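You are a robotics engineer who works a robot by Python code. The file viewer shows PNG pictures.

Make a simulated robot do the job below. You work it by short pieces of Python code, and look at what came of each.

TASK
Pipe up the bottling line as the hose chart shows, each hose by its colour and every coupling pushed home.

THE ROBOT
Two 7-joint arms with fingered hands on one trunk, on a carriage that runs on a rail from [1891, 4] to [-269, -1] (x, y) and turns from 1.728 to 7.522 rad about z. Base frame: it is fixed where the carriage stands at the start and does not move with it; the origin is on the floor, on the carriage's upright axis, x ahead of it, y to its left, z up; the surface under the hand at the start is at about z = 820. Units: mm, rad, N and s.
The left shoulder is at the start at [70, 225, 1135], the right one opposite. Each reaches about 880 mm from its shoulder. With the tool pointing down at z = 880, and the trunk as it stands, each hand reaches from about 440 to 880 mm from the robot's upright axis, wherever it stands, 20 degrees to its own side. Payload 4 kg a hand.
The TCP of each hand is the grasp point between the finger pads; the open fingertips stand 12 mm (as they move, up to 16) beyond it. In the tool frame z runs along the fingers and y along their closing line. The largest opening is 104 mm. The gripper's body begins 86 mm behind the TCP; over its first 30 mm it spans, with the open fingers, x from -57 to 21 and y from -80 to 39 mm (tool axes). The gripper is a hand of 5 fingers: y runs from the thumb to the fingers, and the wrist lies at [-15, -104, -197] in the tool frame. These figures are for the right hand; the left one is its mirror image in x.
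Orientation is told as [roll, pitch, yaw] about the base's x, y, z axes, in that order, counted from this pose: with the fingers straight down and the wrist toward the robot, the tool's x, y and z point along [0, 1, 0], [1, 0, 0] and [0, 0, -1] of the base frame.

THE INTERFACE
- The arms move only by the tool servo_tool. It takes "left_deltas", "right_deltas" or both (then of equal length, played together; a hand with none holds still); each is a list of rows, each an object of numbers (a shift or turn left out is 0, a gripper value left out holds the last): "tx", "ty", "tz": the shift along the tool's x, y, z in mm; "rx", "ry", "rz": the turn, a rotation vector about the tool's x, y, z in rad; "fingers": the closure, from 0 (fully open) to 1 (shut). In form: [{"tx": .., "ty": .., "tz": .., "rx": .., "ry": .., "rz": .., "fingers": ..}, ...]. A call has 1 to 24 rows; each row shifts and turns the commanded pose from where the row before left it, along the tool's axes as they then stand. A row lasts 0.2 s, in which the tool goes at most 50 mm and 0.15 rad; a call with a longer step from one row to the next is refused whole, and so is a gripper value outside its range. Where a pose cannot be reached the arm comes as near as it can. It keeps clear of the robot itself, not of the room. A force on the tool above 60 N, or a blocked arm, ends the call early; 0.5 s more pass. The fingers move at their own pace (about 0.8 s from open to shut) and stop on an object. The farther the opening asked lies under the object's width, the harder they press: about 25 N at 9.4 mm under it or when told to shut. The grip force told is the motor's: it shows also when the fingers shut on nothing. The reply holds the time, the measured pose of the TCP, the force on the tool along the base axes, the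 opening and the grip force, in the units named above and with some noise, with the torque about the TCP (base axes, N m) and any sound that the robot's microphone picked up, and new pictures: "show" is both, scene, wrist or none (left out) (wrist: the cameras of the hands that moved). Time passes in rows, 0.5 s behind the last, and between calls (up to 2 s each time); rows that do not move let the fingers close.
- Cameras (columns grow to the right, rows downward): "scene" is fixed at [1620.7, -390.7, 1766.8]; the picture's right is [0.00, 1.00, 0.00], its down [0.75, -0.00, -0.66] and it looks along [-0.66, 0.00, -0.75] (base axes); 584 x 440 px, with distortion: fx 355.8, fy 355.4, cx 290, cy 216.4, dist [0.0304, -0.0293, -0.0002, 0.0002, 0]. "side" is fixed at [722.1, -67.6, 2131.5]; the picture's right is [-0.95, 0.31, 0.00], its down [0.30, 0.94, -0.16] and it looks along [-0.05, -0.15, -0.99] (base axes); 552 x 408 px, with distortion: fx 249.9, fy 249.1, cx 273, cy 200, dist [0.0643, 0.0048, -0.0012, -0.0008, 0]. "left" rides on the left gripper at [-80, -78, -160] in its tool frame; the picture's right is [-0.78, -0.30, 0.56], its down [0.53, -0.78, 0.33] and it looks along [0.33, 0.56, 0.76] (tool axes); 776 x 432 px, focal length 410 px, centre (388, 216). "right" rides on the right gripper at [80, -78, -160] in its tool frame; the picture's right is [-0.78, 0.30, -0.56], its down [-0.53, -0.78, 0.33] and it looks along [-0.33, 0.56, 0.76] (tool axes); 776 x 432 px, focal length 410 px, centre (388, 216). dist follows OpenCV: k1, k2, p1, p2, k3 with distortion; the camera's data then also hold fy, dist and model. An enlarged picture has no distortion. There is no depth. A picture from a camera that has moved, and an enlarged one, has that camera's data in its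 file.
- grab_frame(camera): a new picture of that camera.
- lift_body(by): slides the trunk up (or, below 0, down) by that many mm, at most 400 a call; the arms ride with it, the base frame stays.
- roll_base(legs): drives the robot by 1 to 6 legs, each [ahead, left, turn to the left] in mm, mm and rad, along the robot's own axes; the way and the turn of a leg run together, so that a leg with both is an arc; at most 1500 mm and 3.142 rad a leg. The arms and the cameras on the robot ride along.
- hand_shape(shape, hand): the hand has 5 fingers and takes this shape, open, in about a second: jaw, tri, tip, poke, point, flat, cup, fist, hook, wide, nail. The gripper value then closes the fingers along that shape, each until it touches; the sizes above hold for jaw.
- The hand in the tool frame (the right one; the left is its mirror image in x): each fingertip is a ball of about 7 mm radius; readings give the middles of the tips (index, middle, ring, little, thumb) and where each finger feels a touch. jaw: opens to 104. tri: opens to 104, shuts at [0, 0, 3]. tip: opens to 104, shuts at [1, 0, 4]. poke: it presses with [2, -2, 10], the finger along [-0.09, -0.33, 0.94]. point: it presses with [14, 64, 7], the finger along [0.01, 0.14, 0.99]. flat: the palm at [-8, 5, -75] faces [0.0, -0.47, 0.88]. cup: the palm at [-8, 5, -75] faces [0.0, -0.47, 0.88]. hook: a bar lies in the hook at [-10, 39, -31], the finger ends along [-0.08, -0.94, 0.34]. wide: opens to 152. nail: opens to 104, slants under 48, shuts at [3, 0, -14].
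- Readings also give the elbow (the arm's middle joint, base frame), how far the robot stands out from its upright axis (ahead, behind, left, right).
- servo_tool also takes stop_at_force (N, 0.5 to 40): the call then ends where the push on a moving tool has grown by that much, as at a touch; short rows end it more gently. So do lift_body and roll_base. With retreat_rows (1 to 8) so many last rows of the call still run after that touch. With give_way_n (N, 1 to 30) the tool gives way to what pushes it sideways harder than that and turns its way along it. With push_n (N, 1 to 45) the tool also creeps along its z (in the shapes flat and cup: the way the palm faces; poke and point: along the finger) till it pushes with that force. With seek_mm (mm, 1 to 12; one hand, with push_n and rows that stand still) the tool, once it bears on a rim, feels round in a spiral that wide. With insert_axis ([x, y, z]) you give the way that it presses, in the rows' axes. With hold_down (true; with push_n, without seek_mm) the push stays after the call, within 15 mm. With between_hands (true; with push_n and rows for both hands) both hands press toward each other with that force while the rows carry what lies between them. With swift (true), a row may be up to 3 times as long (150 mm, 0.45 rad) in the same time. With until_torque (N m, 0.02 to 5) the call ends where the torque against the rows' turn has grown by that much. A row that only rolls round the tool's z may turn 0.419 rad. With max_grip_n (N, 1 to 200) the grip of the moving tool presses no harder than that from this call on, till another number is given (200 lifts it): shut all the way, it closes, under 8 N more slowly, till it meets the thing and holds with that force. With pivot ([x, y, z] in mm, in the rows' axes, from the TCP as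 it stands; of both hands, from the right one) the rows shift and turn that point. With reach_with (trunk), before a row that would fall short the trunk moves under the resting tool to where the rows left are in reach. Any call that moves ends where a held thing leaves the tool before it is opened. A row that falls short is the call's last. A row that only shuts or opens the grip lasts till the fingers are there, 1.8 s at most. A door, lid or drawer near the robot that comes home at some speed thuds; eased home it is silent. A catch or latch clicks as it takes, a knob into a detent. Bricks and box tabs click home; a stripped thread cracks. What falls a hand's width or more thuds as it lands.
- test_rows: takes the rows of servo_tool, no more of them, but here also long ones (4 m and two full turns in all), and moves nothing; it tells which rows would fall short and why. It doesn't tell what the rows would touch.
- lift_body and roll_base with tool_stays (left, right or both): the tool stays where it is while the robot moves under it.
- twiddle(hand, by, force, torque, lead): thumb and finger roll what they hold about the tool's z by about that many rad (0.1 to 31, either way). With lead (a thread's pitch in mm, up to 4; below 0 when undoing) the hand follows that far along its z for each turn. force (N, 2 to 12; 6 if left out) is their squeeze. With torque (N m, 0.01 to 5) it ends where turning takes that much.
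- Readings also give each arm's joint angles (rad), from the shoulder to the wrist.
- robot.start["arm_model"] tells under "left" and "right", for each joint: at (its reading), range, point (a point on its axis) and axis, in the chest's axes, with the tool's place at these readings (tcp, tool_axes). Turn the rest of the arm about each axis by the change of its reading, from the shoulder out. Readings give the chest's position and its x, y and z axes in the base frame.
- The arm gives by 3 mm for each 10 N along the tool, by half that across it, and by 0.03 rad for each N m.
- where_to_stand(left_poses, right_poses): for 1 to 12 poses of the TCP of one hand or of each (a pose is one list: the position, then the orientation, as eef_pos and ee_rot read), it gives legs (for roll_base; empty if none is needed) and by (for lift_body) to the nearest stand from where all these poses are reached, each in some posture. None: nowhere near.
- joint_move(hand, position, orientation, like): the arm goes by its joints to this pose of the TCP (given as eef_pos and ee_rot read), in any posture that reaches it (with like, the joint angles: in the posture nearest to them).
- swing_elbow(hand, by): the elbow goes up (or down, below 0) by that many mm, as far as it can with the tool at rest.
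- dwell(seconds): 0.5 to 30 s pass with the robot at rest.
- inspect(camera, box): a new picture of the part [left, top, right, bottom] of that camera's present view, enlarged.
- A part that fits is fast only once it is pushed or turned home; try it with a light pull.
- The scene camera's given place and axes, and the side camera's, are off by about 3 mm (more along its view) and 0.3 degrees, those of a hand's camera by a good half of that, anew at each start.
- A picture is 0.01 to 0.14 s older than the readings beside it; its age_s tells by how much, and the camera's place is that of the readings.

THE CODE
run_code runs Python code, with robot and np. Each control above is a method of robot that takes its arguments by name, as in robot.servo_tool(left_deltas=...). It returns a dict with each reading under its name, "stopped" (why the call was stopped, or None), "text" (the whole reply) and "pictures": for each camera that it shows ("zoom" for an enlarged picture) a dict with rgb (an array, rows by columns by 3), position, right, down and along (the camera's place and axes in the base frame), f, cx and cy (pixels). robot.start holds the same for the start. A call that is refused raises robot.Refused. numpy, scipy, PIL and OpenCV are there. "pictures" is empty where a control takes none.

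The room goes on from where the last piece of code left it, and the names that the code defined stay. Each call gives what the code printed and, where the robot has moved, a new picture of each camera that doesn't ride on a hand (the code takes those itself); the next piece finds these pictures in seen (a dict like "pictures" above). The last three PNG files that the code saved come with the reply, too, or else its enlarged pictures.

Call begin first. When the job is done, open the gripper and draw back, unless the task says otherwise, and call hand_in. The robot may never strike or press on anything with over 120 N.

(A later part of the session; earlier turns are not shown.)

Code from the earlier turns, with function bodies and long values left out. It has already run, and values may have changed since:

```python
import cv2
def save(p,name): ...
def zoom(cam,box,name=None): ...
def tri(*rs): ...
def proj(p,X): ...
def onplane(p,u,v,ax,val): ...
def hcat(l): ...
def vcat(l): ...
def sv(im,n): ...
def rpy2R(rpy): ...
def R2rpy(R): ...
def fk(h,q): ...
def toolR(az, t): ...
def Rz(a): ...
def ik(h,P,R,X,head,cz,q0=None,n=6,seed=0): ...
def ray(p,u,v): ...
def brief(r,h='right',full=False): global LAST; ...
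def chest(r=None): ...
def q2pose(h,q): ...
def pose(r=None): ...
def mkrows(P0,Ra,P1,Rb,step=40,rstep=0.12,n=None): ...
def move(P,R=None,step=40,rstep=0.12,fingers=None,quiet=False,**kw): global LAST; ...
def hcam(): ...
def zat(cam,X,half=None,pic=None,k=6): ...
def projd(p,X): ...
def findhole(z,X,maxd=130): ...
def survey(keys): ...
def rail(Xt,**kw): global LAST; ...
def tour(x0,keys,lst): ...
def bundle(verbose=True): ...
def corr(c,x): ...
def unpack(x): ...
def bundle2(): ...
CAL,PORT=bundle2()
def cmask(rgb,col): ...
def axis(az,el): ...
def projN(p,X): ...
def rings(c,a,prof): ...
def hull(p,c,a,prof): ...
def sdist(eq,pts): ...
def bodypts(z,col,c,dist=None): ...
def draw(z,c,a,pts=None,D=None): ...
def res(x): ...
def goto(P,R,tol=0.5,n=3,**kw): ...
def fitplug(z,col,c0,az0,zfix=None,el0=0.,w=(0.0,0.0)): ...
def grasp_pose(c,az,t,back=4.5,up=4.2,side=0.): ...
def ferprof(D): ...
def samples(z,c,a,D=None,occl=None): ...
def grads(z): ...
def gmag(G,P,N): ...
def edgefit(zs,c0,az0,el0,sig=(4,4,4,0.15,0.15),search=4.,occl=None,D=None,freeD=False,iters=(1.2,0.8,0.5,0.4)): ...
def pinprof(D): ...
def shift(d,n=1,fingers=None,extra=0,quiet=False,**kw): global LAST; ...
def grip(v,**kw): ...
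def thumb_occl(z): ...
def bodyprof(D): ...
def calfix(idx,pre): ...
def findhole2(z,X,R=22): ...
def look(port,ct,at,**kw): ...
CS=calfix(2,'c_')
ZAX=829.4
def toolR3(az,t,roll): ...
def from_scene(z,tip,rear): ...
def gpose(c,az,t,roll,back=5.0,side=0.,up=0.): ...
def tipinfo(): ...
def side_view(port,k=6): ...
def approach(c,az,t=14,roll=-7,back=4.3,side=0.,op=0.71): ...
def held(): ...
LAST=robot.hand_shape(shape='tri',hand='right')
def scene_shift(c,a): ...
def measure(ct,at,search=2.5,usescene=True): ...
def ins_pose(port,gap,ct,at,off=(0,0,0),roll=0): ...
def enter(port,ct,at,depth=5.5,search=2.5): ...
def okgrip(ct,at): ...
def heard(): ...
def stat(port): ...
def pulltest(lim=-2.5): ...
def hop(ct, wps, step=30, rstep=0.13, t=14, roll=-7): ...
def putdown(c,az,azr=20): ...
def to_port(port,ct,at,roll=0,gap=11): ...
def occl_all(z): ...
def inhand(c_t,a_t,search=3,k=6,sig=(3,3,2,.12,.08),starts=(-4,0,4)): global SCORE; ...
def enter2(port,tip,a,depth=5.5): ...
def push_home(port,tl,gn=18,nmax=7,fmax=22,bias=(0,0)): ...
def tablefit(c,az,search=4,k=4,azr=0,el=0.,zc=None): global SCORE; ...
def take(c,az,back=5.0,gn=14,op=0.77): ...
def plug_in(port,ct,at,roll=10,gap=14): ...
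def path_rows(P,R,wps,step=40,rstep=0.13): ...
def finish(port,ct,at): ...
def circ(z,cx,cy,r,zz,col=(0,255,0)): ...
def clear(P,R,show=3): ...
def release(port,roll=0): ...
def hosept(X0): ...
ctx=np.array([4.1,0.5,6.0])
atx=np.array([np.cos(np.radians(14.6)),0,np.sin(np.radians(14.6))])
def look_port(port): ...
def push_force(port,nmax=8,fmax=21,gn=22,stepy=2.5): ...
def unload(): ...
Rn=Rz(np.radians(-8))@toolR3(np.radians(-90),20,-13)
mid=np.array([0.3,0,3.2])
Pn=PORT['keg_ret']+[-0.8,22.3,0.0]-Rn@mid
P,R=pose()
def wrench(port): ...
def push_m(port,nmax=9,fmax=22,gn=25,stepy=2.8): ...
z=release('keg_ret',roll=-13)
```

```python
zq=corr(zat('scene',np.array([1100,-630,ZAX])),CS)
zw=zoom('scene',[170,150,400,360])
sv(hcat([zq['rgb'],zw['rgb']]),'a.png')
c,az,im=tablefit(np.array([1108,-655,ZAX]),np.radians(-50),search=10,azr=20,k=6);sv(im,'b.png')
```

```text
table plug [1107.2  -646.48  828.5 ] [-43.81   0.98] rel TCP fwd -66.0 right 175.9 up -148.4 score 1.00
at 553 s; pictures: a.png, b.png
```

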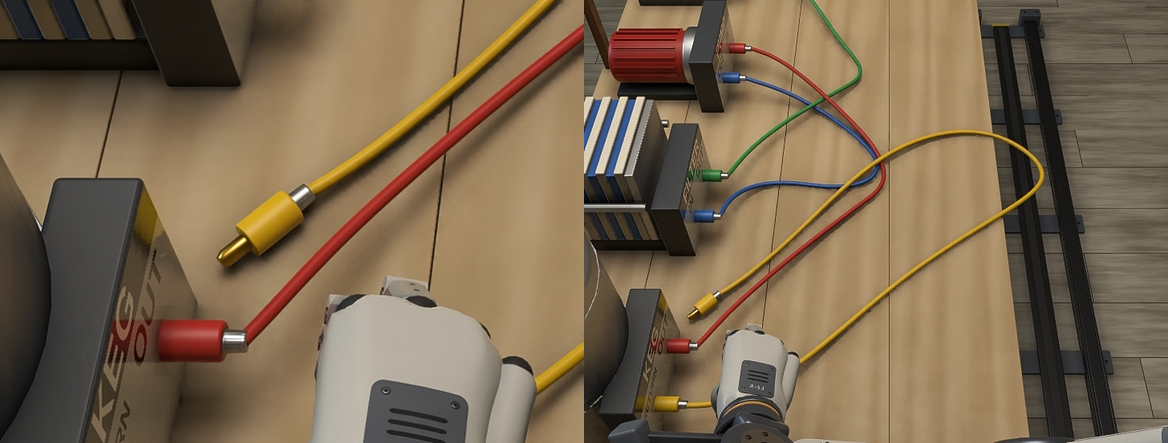

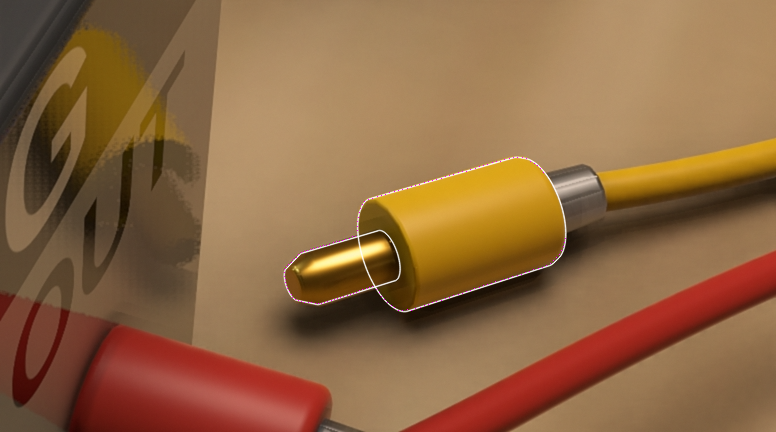

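```python
G,RG=gpose(c,az,14,-7,4.5,0);print(clear(G,RG))
def carry_wps(ct,at,P,R,roll=10):
    Pg,Rg=ins_pose('bot_drain',15,ct,at,roll=roll)
    return [(P+[-4,4,30],R),(np.array([1060,-595,905]),toolR3(np.radians(-50),14,-7)),(np.array([800,-570,915]),toolR3(np.radians(-62),14,-3)),(np.array([500,-570,910]),toolR3(np.radians(-78),14,4)),(Pg+[10,35,22],Rg),(Pg,Rg)]
W=carry_wps(ctx,atx,G,RG)
Pe,Re=ins_pose('bot_drain',-16,ctx,atx,roll=10)
for p_,r_ in W+[(Pe,Re)]: print(np.round(p_),clear(p_,r_,2))
print([o for o in clear(Pe,Re,90) if o[1] in('cam','boom')][:3])
pts=[(G,RG)]+W+[(Pe,Re)]
res=[]
import time;t0=time.time()
for hd in (270,280,290,300,310):
    for X in (820,900,980,1050):
        for cz in (1180,1260):
            q=[0.9,0.5,0.3,1.0,0,-1.0,0.8];ms=[];qs=[];els=[]
            for p_,r_ in [pts[0],pts[2],pts[3],pts[4],pts[-1]]:
                o=ik('right',p_,r_,X,np.radians(hd),cz,q0=q,n=1)
                if not o: ms.append(-1);continue
                q=o[0][1];ms.append(round(float(o[0][0]),2));qs.append(np.round(q,2).tolist());els.append(np.round(o[0][2]).tolist())
            res.append((min(ms),hd,X,cz,ms,qs,els))
res.sort(key=lambda a:-a[0])
for r_ in res[:8]: print(r_[:5],'\n   ',r_[5][0],r_[5][-1],r_[6][0],r_[6][-1])
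print(time.time()-t0)
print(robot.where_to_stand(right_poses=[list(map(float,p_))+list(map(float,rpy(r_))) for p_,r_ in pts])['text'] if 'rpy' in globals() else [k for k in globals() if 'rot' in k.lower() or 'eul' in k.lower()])
```

```text
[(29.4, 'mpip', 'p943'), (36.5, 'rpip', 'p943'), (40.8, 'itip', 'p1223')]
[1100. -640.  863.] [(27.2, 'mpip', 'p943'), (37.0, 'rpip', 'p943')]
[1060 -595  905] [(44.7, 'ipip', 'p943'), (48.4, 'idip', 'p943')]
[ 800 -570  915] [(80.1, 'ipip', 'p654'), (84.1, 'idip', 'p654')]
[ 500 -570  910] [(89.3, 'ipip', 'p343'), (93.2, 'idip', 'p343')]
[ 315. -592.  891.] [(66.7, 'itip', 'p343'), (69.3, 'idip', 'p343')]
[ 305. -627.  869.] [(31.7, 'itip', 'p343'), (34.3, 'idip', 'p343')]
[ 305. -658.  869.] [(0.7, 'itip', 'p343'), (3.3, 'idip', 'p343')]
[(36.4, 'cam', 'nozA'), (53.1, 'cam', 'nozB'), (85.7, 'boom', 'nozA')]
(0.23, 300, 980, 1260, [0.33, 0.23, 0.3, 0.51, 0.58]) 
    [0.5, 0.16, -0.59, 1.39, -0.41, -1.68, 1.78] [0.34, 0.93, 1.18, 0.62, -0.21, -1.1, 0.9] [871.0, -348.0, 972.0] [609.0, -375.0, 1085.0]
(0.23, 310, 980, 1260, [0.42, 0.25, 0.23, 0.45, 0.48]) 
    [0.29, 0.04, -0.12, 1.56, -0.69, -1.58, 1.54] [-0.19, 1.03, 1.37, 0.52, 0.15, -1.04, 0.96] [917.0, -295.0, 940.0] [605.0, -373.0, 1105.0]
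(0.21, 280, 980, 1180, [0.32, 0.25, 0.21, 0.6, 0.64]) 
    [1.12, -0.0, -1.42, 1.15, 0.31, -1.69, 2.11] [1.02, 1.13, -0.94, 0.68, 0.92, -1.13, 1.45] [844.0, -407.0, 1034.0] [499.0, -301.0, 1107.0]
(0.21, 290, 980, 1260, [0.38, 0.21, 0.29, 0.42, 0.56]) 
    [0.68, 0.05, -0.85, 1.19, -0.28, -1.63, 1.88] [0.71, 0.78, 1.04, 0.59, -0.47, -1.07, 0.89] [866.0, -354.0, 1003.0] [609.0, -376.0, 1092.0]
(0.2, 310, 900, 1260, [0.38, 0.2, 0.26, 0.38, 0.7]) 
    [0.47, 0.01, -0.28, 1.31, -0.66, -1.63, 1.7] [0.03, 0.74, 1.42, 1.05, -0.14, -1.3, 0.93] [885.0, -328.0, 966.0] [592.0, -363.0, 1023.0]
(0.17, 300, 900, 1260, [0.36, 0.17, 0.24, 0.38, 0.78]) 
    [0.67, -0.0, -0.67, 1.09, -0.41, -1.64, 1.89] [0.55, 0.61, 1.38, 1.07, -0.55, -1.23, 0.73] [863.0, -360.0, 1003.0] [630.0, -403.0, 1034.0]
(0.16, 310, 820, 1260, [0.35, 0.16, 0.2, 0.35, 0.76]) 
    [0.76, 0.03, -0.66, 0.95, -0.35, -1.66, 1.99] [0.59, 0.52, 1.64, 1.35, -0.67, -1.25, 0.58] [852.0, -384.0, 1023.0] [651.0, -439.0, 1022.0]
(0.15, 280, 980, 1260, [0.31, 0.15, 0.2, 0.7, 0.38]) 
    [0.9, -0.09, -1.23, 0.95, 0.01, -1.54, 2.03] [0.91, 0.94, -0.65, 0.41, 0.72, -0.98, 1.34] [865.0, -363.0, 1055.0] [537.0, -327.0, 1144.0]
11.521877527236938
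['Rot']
at 553 s; pictures: none, as the robot has not moved
```

```python
r=move(np.array([1270,-470,1010]),toolR3(np.radians(-78),14,-7))
if not r['stopped']:
    r=rail(980)
    if not r['stopped']:
        x,y,h=LAST['robot x, y, heading']
        r=brief(robot.roll_base(legs=[[0,0,float(np.radians(-60)-h)]]));print(r['robot x, y, heading'],r['chest position'],r['right_joint angles'],r['right_elbow'],r['left_eef_pos'])
```

```text
t 554.1 stop None pos [1270.1 -469.2 1010.7] rot [0.249, -0.118, -2.928] F [0.3, 0.7, 0.1] mF None M [0.01, 0.01, 0.02] w 30.6 g 0.0
    right joints allow a turn about the tool's z of: [0.873, -5.061]
    q [0.307, 0.204, 0.117, 2.227, -0.51, -1.988, 0.944] elbow [1374.6, -185.2, 933.5] err [-0.1 -0.8 -0.7]
t 557.8 stop None pos [ 578.1 -471.9 1009.9] rot [0.248, -0.119, -2.934] F [0.5, 0.0, -0.1] mF None M [0.0, -0.02, 0.01] w 30.6 g 0.0
    base [978.9, 4.2, -1.579] [980.4, 1.4, 1242.5]
t 559.9 stop None pos [ 875.4 -609.3 1010.2] rot [0.247, -0.12, -2.399] F [-0.1, 0.2, 0.2] mF None M [0.01, -0.01, 0.05] w 30.6 g 0.1
[980.6, 2.5, -1.039] [980.7, 1.5, 1242.5] [0.309, 0.204, 0.115, 2.225, -0.513, -1.988, 0.946] [819.8, -310.9, 932.0] [1292.5, 156.9, 384.6]
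at 560 s; pictures: scene, side
```

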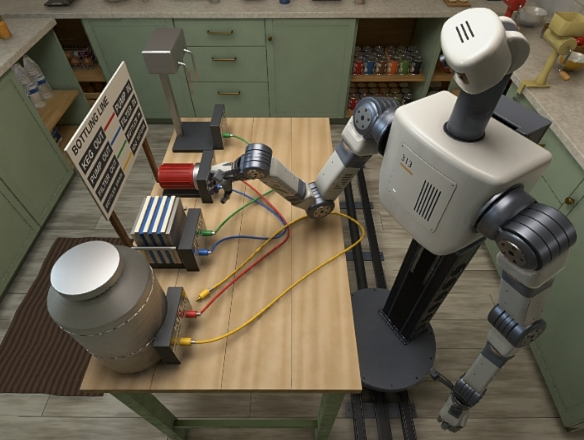

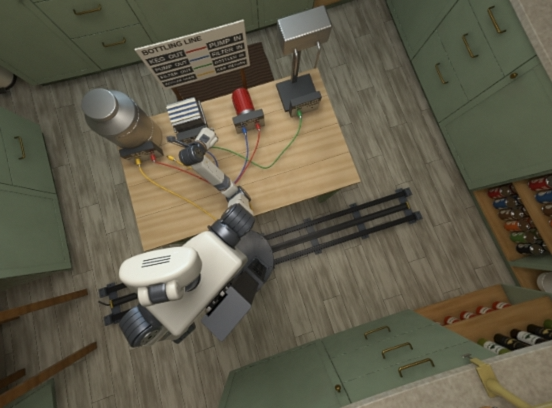

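```python
r=brief(robot.lift_body(by=30));print(r['chest position'],r['right_elbow'])
r=brief(robot.swing_elbow(hand='right',by=60));print(r['right_joint angles'],r['right_elbow'])
P,R=pose()
pre=[(np.array([1060,-590,960]),toolR3(np.radians(-46),14,-7)),(G+[0,0,70],RG)]
rows=path_rows(P,R,pre+[(G,RG)],step=100,rstep=0.3);print(len(rows),robot.test_rows(right_deltas=rows)['text'])
rows=path_rows(P,R,pre+[(G,RG)]+W+[(Pe,Re)],step=110,rstep=0.3);print(len(rows),robot.test_rows(right_deltas=rows)['text'])
```

```text
t 560.9 stop None pos [ 877.2 -609.7 1041.1] rot [0.248, -0.119, -2.396] F [-0.1, -0.8, 0.0] mF None M [0.01, -0.02, -0.01] w 30.6 g 0.2
[981.1, 2.8, 1272.1] [820.5, -311.8, 959.8]
t 562.0 stop None pos [ 877.2 -610.5 1041. ] rot [0.249, -0.117, -2.395] F [0.1, -0.4, -0.1] mF None M [0.02, 0.02, 0.02] w 30.6 g 0.0
    right hand out of reach, approached as far as the arm can: row 1
[0.386, -0.147, 0.319, 2.225, -0.77, -1.761, 0.627] [930.7, -271.8, 969.5]
5 every row is in reach
right fingertips at the last pose, as now bent (base frame): [[1092.0, -667.0, 833.0], [1081.0, -655.0, 829.0], [1084.0, -609.0, 879.0], [1076.0, -599.0, 882.0], [1119.0, -628.0, 826.0]]
16 every row is in reach
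right fingertips at the last pose, as now bent (base frame): [[281.0, -665.0, 864.0], [283.0, -649.0, 860.0], [302.0, -618.0, 918.0], [303.0, -606.0, 921.0], [327.0, -657.0, 871.0]]
at 562 s; pictures: scene, side
```

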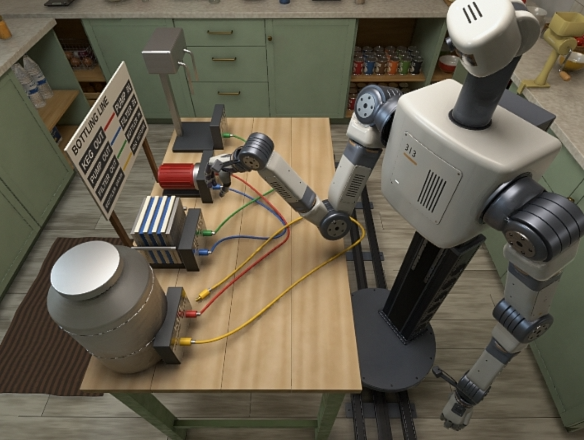

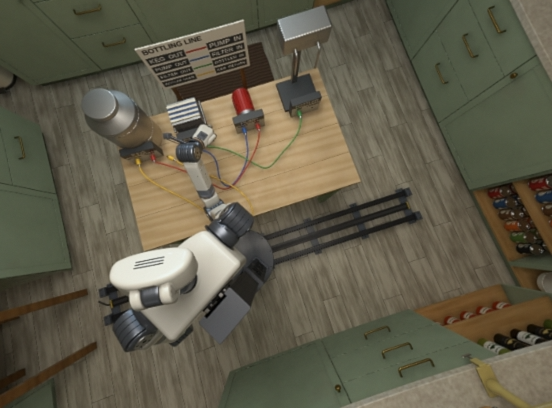

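```python
P,R=pose()
for p_,r_ in pre:
    r=move(p_,r_)
    if r['stopped']: break
if not r['stopped']:
    for p_,r_ in W[1:]:
        r=move(np.array(p_)+[0,10,25],r_,step=42)
        if r['stopped'] or 'reach' in r['text']: break
sv(hcat([hcam()['rgb'],zat('scene',PORT['bot_drain']+[0,20,0])['rgb']]),'a.png')
```

```text
t 564.1 stop None pos [1059.7 -589.4  960.4] rot [0.245, -0.128, -2.376] F [0.1, 0.8, -0.3] mF None M [0.01, 0.0, 0.0] w 30.6 g 0.0
    right joints allow a turn about the tool's z of: [0.349, -5.411]
    q [0.349, -0.021, -0.297, 1.862, -0.749, -1.888, 1.335] elbow [899.0, -280.8, 958.5] err [ 0.3 -0.6 -0.4]
t 565.3 stop None pos [1104.5 -643.7  902.1] rot [0.245, -0.117, -2.336] F [0.6, 0.0, 0.1] mF None M [0.03, -0.01, 0.02] w 30.6 g 0.1
    right joints allow a turn about the tool's z of: [1.222, -5.061]
    q [0.457, -0.01, -0.312, 1.515, -0.646, -1.693, 1.497] elbow [914.3, -307.8, 974.6] err [-0.69  0.19  0.97]
t 566.2 stop None pos [1059.4 -585.2  929.2] rot [0.242, -0.123, -2.441] F [0.9, 0.0, -1.2] mF None M [0.03, 0.04, 0.02] w 30.6 g 0.0
    right joints allow a turn about the tool's z of: [0.349, -5.585]
    q [0.33, 0.007, -0.339, 1.798, -0.73, -1.897, 1.475] elbow [892.5, -281.0, 956.0] err [0.6 0.2 0.8]
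t 568.1 stop None pos [ 800.2 -558.8  941.1] rot [0.251, -0.052, -2.655] F [0.2, -0.5, -0.8] mF None M [-0.02, 0.0, 0.03] w 30.6 g 0.1
    right joints allow a turn about the tool's z of: [0.698, -1.92]
    q [-0.059, 0.227, 0.234, 2.257, -0.44, -1.871, 1.293] elbow [751.1, -211.5, 940.2] err [-0.2 -1.2 -1.1]
t 570.2 stop None pos [ 498.4 -561.1  936.1] rot [0.243, 0.07, -2.928] F [-0.2, -0.6, 0.4] mF None M [0.01, 0.01, 0.0] w 30.6 g 0.0
    right joints allow a turn about the tool's z of: [2.967, -4.189]
    q [-0.201, 0.447, 1.042, 1.883, 0.059, -1.641, 1.052] elbow [654.9, -212.2, 975.0] err [ 1.6  1.1 -1.1]
t 571.9 stop None pos [ 314.6 -578.4  916.3] rot [0.25, 0.168, 3.135] F [0.0, 0.1, 0.4] mF None M [-0.04, 0.0, 0.01] w 30.5 g 0.0
    right joints allow a turn about the tool's z of: [0.873, -1.745]
    q [-0.133, 0.784, 1.25, 1.15, 0.129, -1.386, 0.974] elbow [595.3, -279.8, 1044.4] err [ 0.47 -3.84 -0.59]
t 572.8 stop None pos [ 306.9 -619.7  894.3] rot [0.255, 0.176, -3.138] F [0.7, -0.3, 0.5] mF None M [0.04, -0.01, 0.01] w 30.5 g 0.2
    right joints allow a turn about the tool's z of: [0.524, -1.396]
    q [-0.016, 0.885, 1.138, 0.888, 0.115, -1.239, 0.995] elbow [588.2, -316.3, 1070.8] err [-1.83  2.46 -0.59]
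at 573 s; pictures: scene, side, a.png
```

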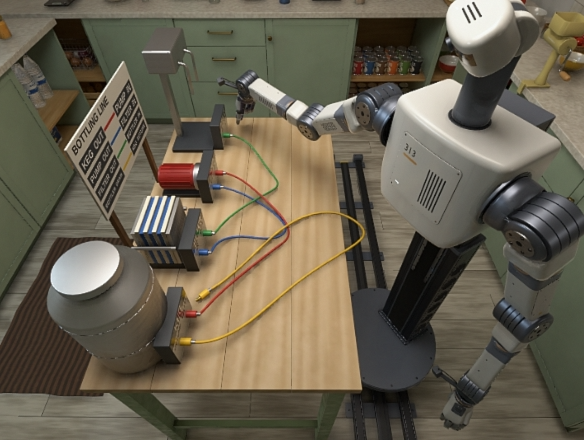

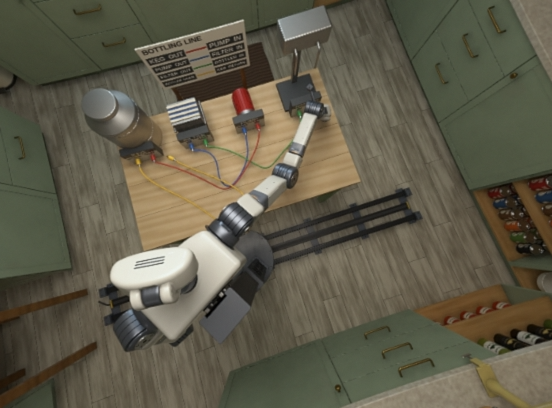

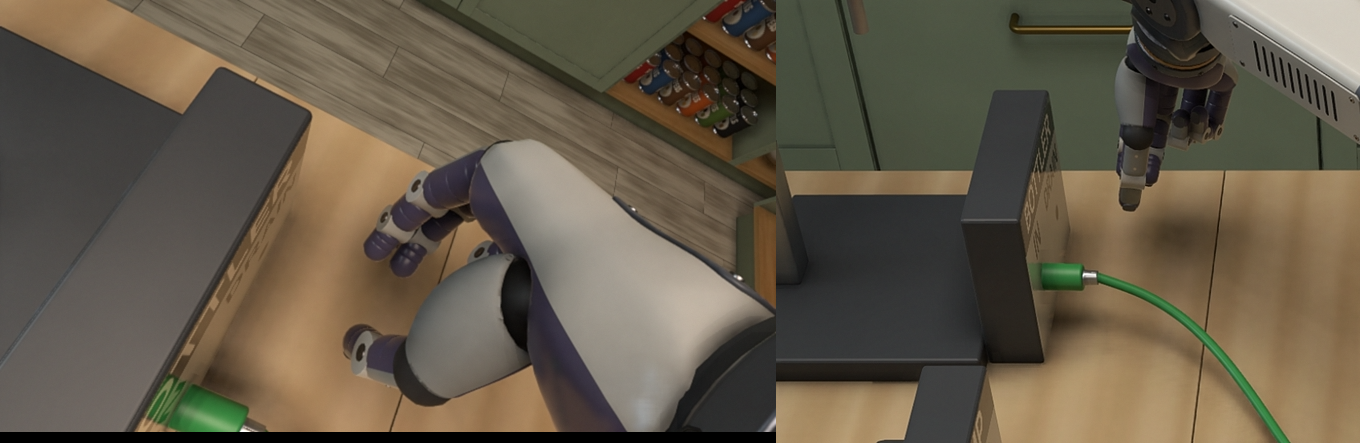

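```python
zp=corr(zat('scene',PORT['bot_drain']+[0,10,0]),CS);u,v=proj(zp,PORT['bot_drain'])
i=cv2.resize(zp['rgb'][int(v)-40:int(v)+40,int(u)-50:int(u)+50],None,fx=6,fy=6,interpolation=cv2.INTER_CUBIC)
th=np.linspace(0,2*np.pi,24)
for t_ in th:
    uu,vv=proj(zp,PORT['bot_drain']+7*np.array([np.cos(t_),0,np.sin(t_)]));cv2.circle(i,(int((uu-int(u)+50+.5)*6),int((vv-int(v)+40+.5)*6)),1,(255,0,255),-1)
sv(i,'c.png')
P,R=pose()
back=[(np.array(p_)+[0,10,30],r_) for p_,r_ in W[1:-1][::-1]]+[(G+[0,0,70],RG)]
rows=path_rows(P,R,back,step=45)
for k in range(0,len(rows),24):
    r=brief(robot.servo_tool(right_deltas=rows[k:k+24]))
    if r['stopped']: break
if not r['stopped']:
    r=move(G+[0,0,40],RG,fingers=0.72)
    c,az,im=tablefit(c,az,search=5,azr=10)
    sv(hcat([im,hcam()['rgb']]),'a.png')
```

```text
t 577.7 stop None pos [1104.5 -645.9  901.5] rot [0.247, -0.122, -2.343] F [1.1, 0.0, -0.2] mF None M [0.03, 0.05, -0.01] w 30.5 g 0.0
    right joints allow a turn about the tool's z of: [1.92, -4.887]
t 578.4 stop None pos [1102.2 -644.   874.2] rot [0.247, -0.121, -2.334] F [-0.4, 0.6, 0.7] mF None M [-0.04, 0.01, 0.0] w 29.0 g 0.1
    right joints allow a turn about the tool's z of: [1.92, -4.887]
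    q [0.431, -0.005, -0.321, 1.463, -0.646, -1.632, 1.552] elbow [913.6, -304.8, 971.9] err [ 1.61  0.49 -1.13]
  table plug [1107.24 -648.    828.74] [-44.04   0.38] rel TCP fwd 6.4 right -0.6 up -45.5 score 0.98
at 578 s; pictures: scene, side, c.png, a.png
```

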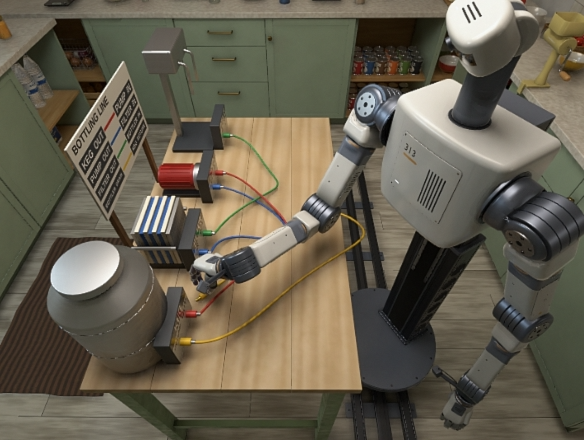

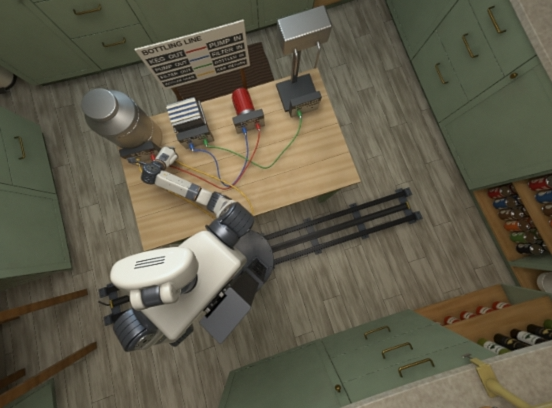

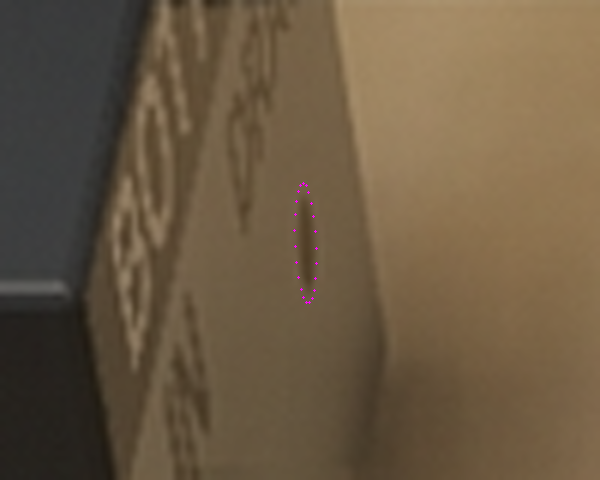

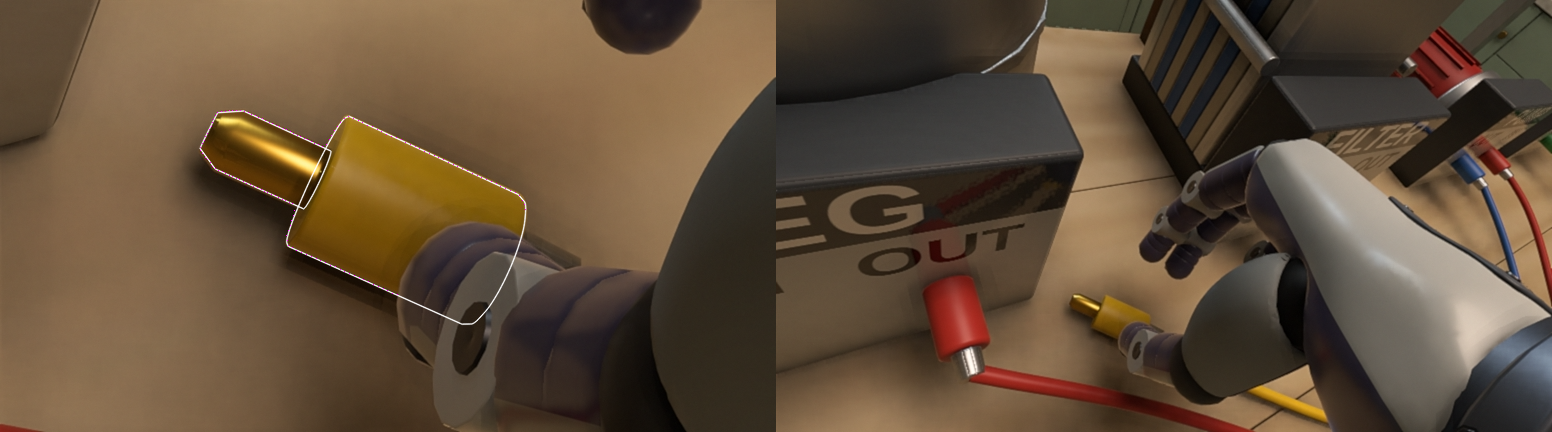

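```python
c,az=approach(c,az,side=0.3,op=0.72)
P,R=pose();G,RG=gpose(c,az,14,-7,4.5,0)
W=carry_wps(ctx,atx,G,RG)
rows=path_rows(G,RG,W,step=46,rstep=0.13);print(len(rows))
print(robot.test_rows(right_deltas=path_rows(P,R,[(G,RG)]+W+[(Pe,Re)],step=70,rstep=0.2))['text'])
```

```text
t 579.1 stop None pos [1104.8 -645.5  862.3] rot [0.241, -0.13, -2.341] F [0.9, 1.2, -0.3] mF None M [-0.01, 0.01, 0.0] w 29.1 g 0.1
    right joints allow a turn about the tool's z of: [1.92, -4.887]
    q [0.44, 0.007, -0.346, 1.419, -0.634, -1.621, 1.592] elbow [908.6, -308.2, 974.2] err [-1.    0.13  0.77]
  table plug [1105.25 -647.37  828.48] [-44.2   0.3] rel TCP fwd 1.6 right 1.0 up -33.8 score 1.00
t 580.3 stop None pos [1100.5 -643.9  843.9] rot [0.241, -0.118, -2.343] F [0.0, -0.2, 0.6] mF None M [-0.02, 0.03, -0.03] w 29.1 g 0.1
    right joints allow a turn about the tool's z of: [1.92, -4.887]
    q [0.436, 0.058, -0.403, 1.395, -0.567, -1.611, 1.662] elbow [891.6, -314.3, 973.3] err [ 1.32 -0.83 -0.83]
  table plug [1106.32 -648.07  828.33] [-43.96   0.41] rel TCP fwd 7.1 right -1.0 up -15.6 score 1.00
22
every row is in reach
right fingertips at the last pose, as now bent (base frame): [[284.0, -671.0, 861.0], [285.0, -654.0, 856.0], [304.0, -623.0, 915.0], [304.0, -611.0, 918.0], [329.0, -662.0, 867.0]]
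at 580 s; pictures: scene, side, a.png
```

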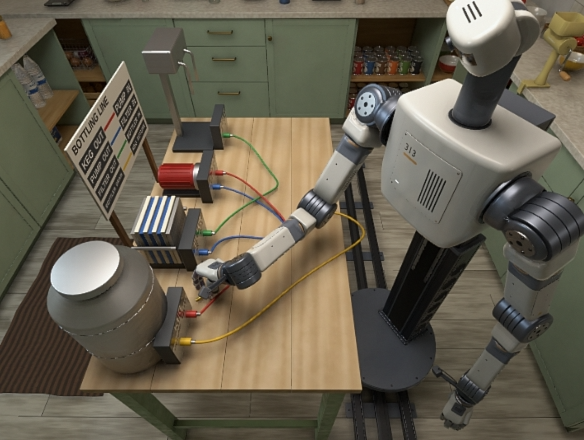

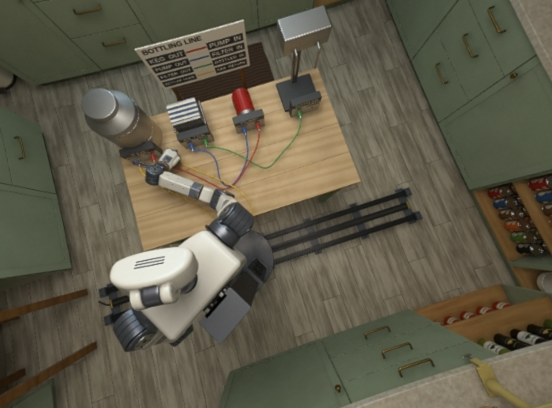

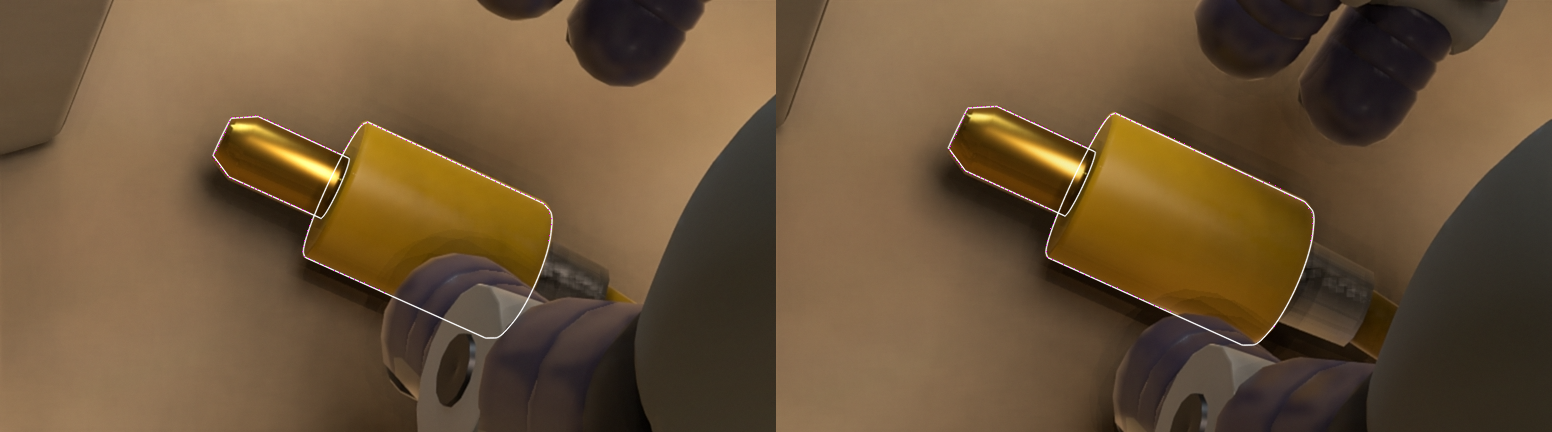

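```python
port='bot_drain'
ct,at=take(c,az,back=5.0,gn=13)
if okgrip(ct,at) and held():
    P,R=pose();W=carry_wps(ct,at,P,R)
    rows=path_rows(P,R,W,step=46,rstep=0.13);print(len(rows))
    r=brief(robot.servo_tool(right_deltas=rows[:24]));print(r['right_joint angles'],r['right_elbow'])
    if held() and not r['stopped'] and len(rows)<=24:
        ct,at,im,z=inhand(ct,at,search=3.5,starts=(-4,2,8),sig=(3,3,2,.15,.1))
        ct,at,tip,a,im=measure(ct,at,1.5);sv(im,'c.png')
        ok=okgrip(ct,at)
        if SCORE>0.72 and ok and np.arctan2(at[2],at[0])>np.radians(3):
            tl,d=enter2(port,tip,a)
            ims=[side_view(port)]
            if d[1]<-2.5:
                push_m(port,nmax=7,fmax=14.5,gn=18,stepy=3.2);ims.append(side_view(port))
            sv(hcat(ims),'a.png')
        else:
            print('poor grip: lay down')
            P,R=pose();move(np.array([P[0],P[1]+15,842]),toolR3(np.radians(-95),14,-7),step=12,stop_at_force=4)
```

```text
t 581.2 stop None pos [1100.9 -643.8  844.2] rot [0.244, -0.115, -2.34] F [0.5, 0.7, -0.9] mF [0.01, 0.06, -0.23] M [0.01, 0.0, -0.01] w 23.0 g 0.0
    right joints allow a turn about the tool's z of: [1.92, -4.887]
    tips [[7.6, 16.7, 4.4], [-9.1, 16.4, 4.0], [0.0, -17.8, 2.1]]
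t 583.4 stop stopped in row 8 (right hand): the force on the tool changed by as much as was asked; the commanded pose now lies on the row's line, as far along as the tool got pos [1100.2 -643.8  834.4] rot [0.244, -0.115, -2.342] F [0.6, -0.9, 1.7] mF [-0.03, 0.09, 3.57] M [-0.01, -0.01, -0.01] w 21.8 g 0.0
    right_touch: [-, -, -, -, [-5.9, -21.0, 11.7]]
    right joints allow a turn about the tool's z of: [1.745, -2.094]
    stopped in row 8 (right hand): the force on the tool changed by as much as was asked; the commanded pose now lies on the row's line, as far along as the tool got
    tips z (idx,mid,thumb) [835.07 830.52 829.67] touch [None, None, None, None, [-5.9, -21.0, 11.7]]
  table plug [1105.59 -648.26  829.16] [-43.88   0.52] rel TCP fwd 7.0 right -0.5 up -5.2 score 1.00
  table plug [1104.89 -647.05  829.06] [-43.75   0.43] rel TCP fwd 3.6 right -0.6 up -5.0 score 1.00
  table plug [1106.51 -647.18  828.93] [-43.94   0.39] rel TCP fwd 5.7 right -1.6 up -5.2 score 1.00
t 586.0 stop None pos [1101.5 -643.9  834. ] rot [0.244, -0.115, -2.342] F [0.8, 0.1, 2.2] mF [0.49, -0.2, 2.58] M [-0.02, -0.06, -0.03] w 12.1 g 11.2
    right_touch: [[8.7, 6.0, 5.2], [-6.5, 8.0, 4.4], -, -, [-0.6, -12.2, 4.8]]
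    right joints allow a turn about the tool's z of: [1.745, -2.094]
    tips [[9.2, 11.3, 4.4], [-8.0, 12.0, 4.6], [-0.3, -15.7, 2.8]]
    tips z (idx,mid,thumb) [833.26 829.02 829.43] touch [[8.7, 6.0, 5.2], [-6.5, 8.0, 4.4], None, None, [-0.6, -12.2, 4.8]]
  plug c [1108.59 -645.84  829.45] az,el [-39.88  -0.14] tool c [ 5.25 -4.05  5.54] pitch/yaw in tool 13.6 -4.3 tip [1131.61 -665.07  829.38] score 0.93
  grip: fwd 6.7 down 4.1
22
t 591.1 stop None pos [ 301.2 -629.2  868.3] rot [0.225, 0.178, 3.063] F [1.1, 0.0, -0.2] mF None M [0.01, 0.03, -0.05] w 11.8 g 9.3
    right_touch: [[9.7, 5.8, 4.9], [-5.8, 8.8, 3.6], -, -, [1.2, -11.7, 4.0]]
    right joints allow a turn about the tool's z of: [0.349, -1.222]
[0.038, 0.953, 1.0, 0.693, 0.122, -1.157, 1.117] [585.4, -333.0, 1085.9]
  plug c [ 305.47 -635.09  862.22] az,el [-91.2    1.86] tool c [ 3.87 -3.57  7.88] pitch/yaw in tool 11.6 -3.6 tip [ 304.85 -665.06  863.2 ] score 0.95
  plug c [ 305.01 -634.48  860.44] az,el [-90.56   4.02] tool c [ 2.95 -2.75  9.37] pitch/yaw in tool 9.6 -4.6 tip [ 304.71 -664.4   862.55] score 0.97
  scene shift [-0.49  0.24  0.64] score 1.00 -> tip [ 304.6  -664.16  863.36]
  grip: fwd 4.7 down 8.7
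poor grip: lay down
t 593.9 stop None pos [ 299.9 -612.6  842.2] rot [0.248, -0.123, 3.061] F [0.5, -0.7, -0.5] mF None M [-0.03, 0.0, -0.04] w 11.4 g 8.8
    right_touch: [[7.7, 6.5, 4.4], [-5.8, 8.0, 4.0], -, -, [1.2, -11.0, 3.6]]
    right joints allow a turn about the tool's z of: [0.698, -1.047]
    q [-0.103, 0.784, 0.904, 0.927, -0.133, -1.051, 1.395] elbow [602.6, -290.8, 1042.5] err [ 1.3 -1.6 -0.2]
at 594 s; pictures: scene, side, b.png, c.png
```

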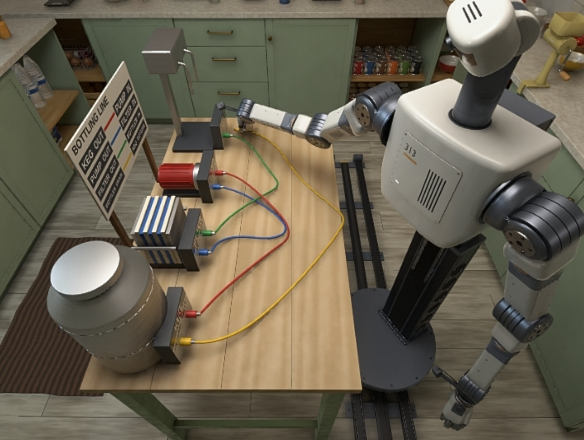

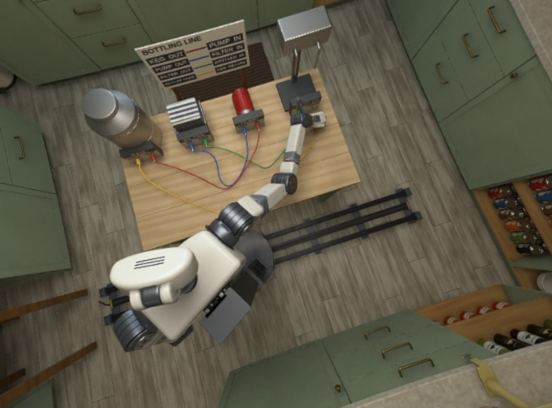

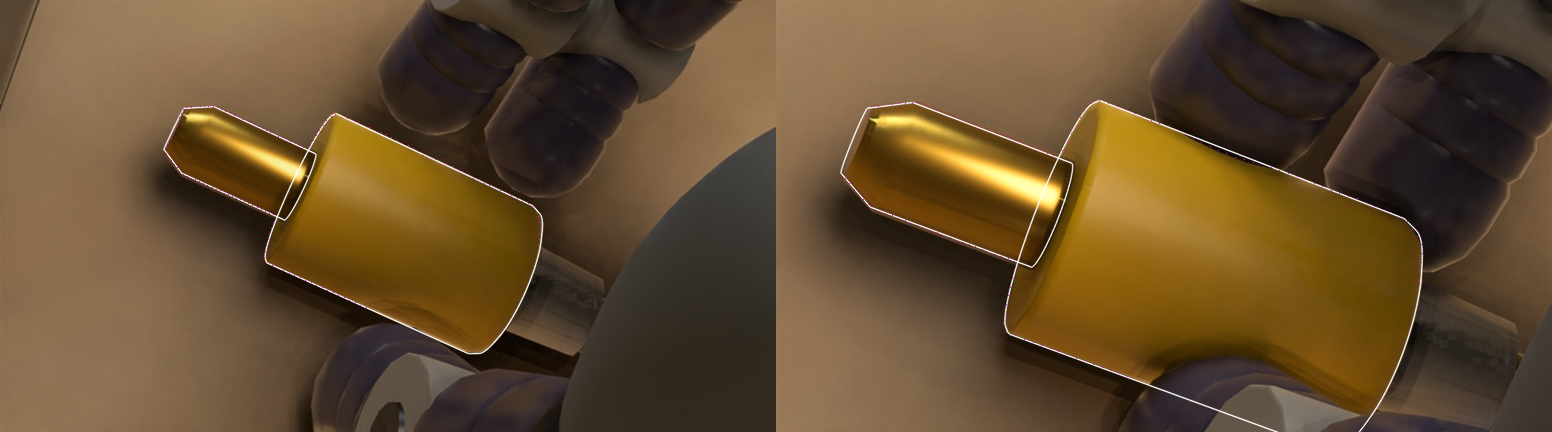

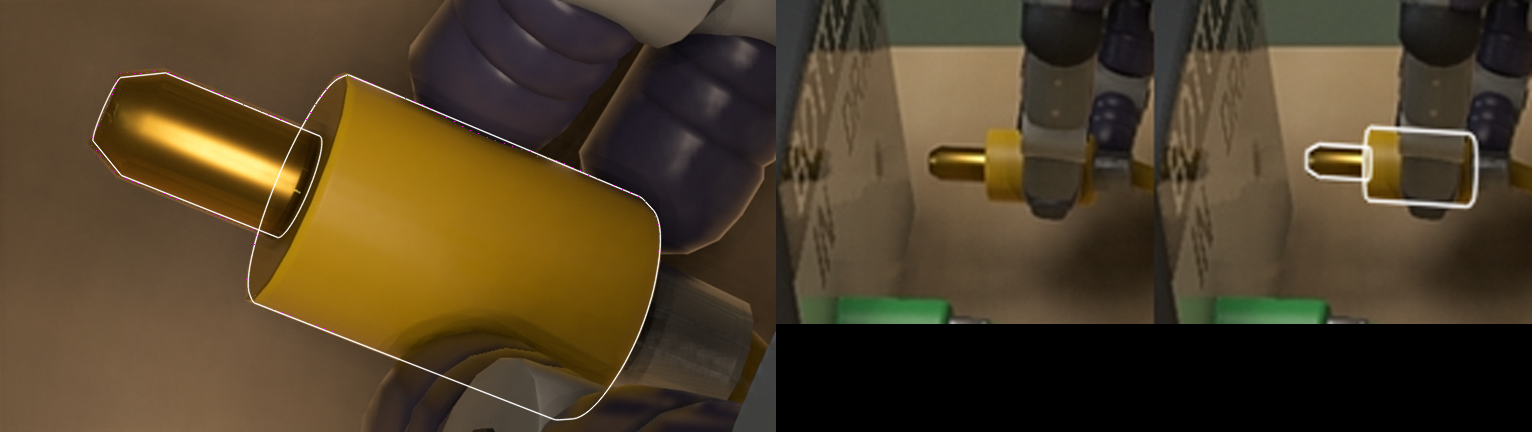

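```python
shift([0,0,-8.5],n=4,extra=2,stop_at_force=4.5);tipinfo()
P,R=pose()
ct=R.T@(np.r_[(P+R@ct)[:2],ZAX]-P);at=R.T@axis(np.arctan2((R@at)[1],(R@at)[0]),0)
ct,at,im1,_=inhand(ct,at,search=3,sig=(3,3,.7,.1,.03),starts=(0,));okgrip(ct,at)
zq=corr(zat('scene',P+R@ct),CS);u,v=proj(zq,P+R@ct).astype(int)
sv(hcat([im1,cv2.resize(draw(zq,P+R@ct,R@at)[v-54:v+54,u-80:u+80],None,fx=4,fy=4,interpolation=cv2.INTER_CUBIC)]),'a.png')
```

```text
t 595.6 stop None pos [ 300.9 -613.5  835.3] rot [0.248, -0.123, 3.061] F [-0.8, 0.1, 2.5] mF [0.02, 0.13, 2.32] M [0.03, 0.01, 0.0] w 12.9 g 13.2
    right_touch: [[7.3, 6.5, 5.0], [-6.0, 8.0, 3.5], -, -, [1.5, -11.4, 3.0]]
    right joints allow a turn about the tool's z of: [0.698, -1.047]
    tips z (idx,mid,thumb) [834.43 831.68 830.04] touch [[7.3, 6.5, 5.0], [-6.0, 8.0, 3.5], None, None, [1.5, -11.4, 3.0]]
  plug c [ 302.94 -619.08  829.21] az,el [-90.33  -0.13] tool c [ 3.82 -3.22  6.89] pitch/yaw in tool 13.8 -4.3 tip [ 302.77 -649.08  829.14] score 0.93
  grip: fwd 5.6 down 5.8
at 596 s; pictures: scene, side, a.png
```

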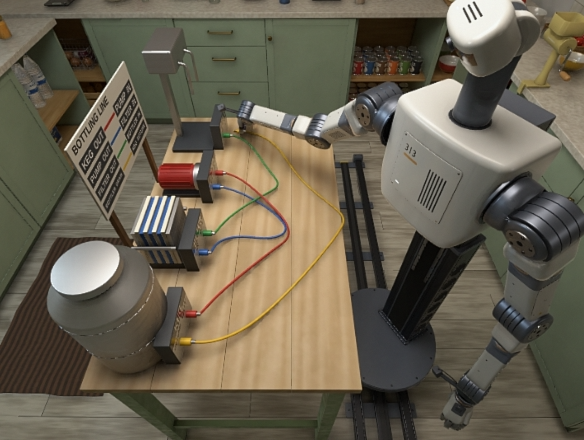

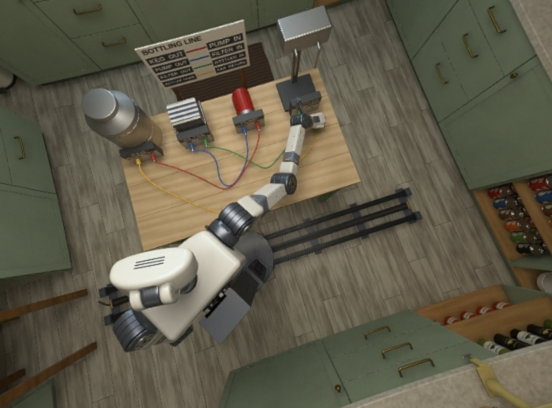

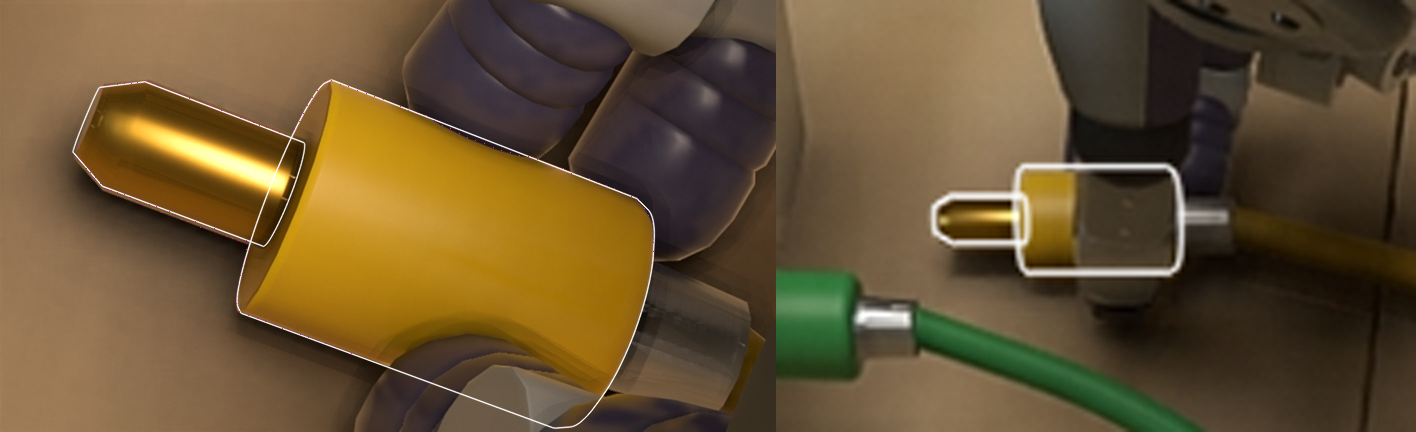

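```python
shift([0,0,-1.3],n=1,extra=2,quiet=True);tipinfo();print(LAST['right_mean force'])
ct=ct-np.array([0,0,0.6])
to_port(port,ct,at,roll=10,gap=14)
if held():
    ct,at,tip,a,im=measure(ct,at,2.5);sv(im,'c.png')
    okgrip(ct,at)
    if SCORE>0.72 and np.arctan2(at[2],at[0])>np.radians(4) and np.linalg.norm((tip-PORT[port])[[0,2]])<6:
        tl,d=enter2(port,tip,a)
        ims=[side_view(port)]
        if d[1]<-2.5:
            push_m(port,nmax=7,fmax=14.5,gn=18,stepy=3.2);ims.append(side_view(port))
        sv(hcat(ims),'a.png')
```

```text
tips z (idx,mid,thumb) [834.35 831.59 829.93] touch [[7.7, 7.5, 5.6], [-6.5, 7.9, 3.1], None, None, [1.2, -11.2, 3.0]]
[-0.61, 0.08, 3.95]
t 597.6 stop None pos [ 302.  -627.5  864.7] rot [0.226, 0.175, 3.058] F [0.7, -1.1, 0.4] mF None M [0.04, -0.01, -0.04] w 12.1 g 9.0
    right_touch: [[7.8, 5.2, 5.4], [-6.1, 7.8, 4.2], -, -, [0.6, -11.3, 4.5]]
    right joints allow a turn about the tool's z of: [0.349, -1.222]
  plug c [ 306.76 -633.72  859.9 ] az,el [-88.56   2.06] tool c [ 4.39 -4.34  6.8 ] pitch/yaw in tool 12.0 -6.5 tip [ 307.51 -663.7   860.97] score 0.96
  scene shift [-0.31  2.   -0.12] score 1.00 -> tip [ 307.09 -662.06  860.71]
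  grip: fwd 6.2 down 5.7
  residual [-0.56  0.24  0.13]
t 599.9 stop None pos [ 300.1 -647.6  869.8] rot [0.189, 0.172, 3.033] F [0.7, 5.0, -0.2] mF [0.54, 2.79, -0.53] M [0.0, -0.02, -0.01] w 12.3 g 12.5
    right_touch: [[6.8, 6.5, 4.7], [-5.5, 8.6, 4.2], -, -, [0.5, -11.5, 4.6]]
    right joints allow a turn about the tool's z of: [0.0, -1.222]
  tip now [-0.86 -4.35  0.63]
  tcp [-5.3  30.12  5.87] F [ 0.54  2.79 -0.53] Mpin [-0.03 -0.02 -0.04] w 12.3 g 12.5 tips y [22.75 39.07 28.53] []
  tcp [-6.   27.82  4.17] F [0.21 5.85 0.49] Mpin [ 0.    0.   -0.06] w 11.1 g 17.9 tips y [18.62 38.77 26.59] []
  tcp [-5.5  24.92  5.77] F [0.15 6.49 0.73] Mpin [-0.01 -0.02 -0.13] w 10.9 g 18.0 tips y [15.7  35.87 23.73] []
  tcp [-5.3  25.02  6.17] F [-2.5  11.29  1.38] Mpin [ 0.02  0.03 -0.09] w 10.9 g 17.6 tips y [15.88 36.04 23.73] []
  tcp [-2.8  23.02  6.37] F [-2.82 13.85  1.23] Mpin [ 0.02  0.01 -0.04] w 10.4 g 18.1 tips y [13.9  34.07 20.39] []
  tcp [-3.9  17.62  7.67] F [-3.54 12.47  0.62] Mpin [-0.02  0.01 -0.07] w 10.4 g 17.9 tips y [ 9.3  28.66 14.99] ['heard: snap']
at 604 s; pictures: scene, side, c.png, a.png
```

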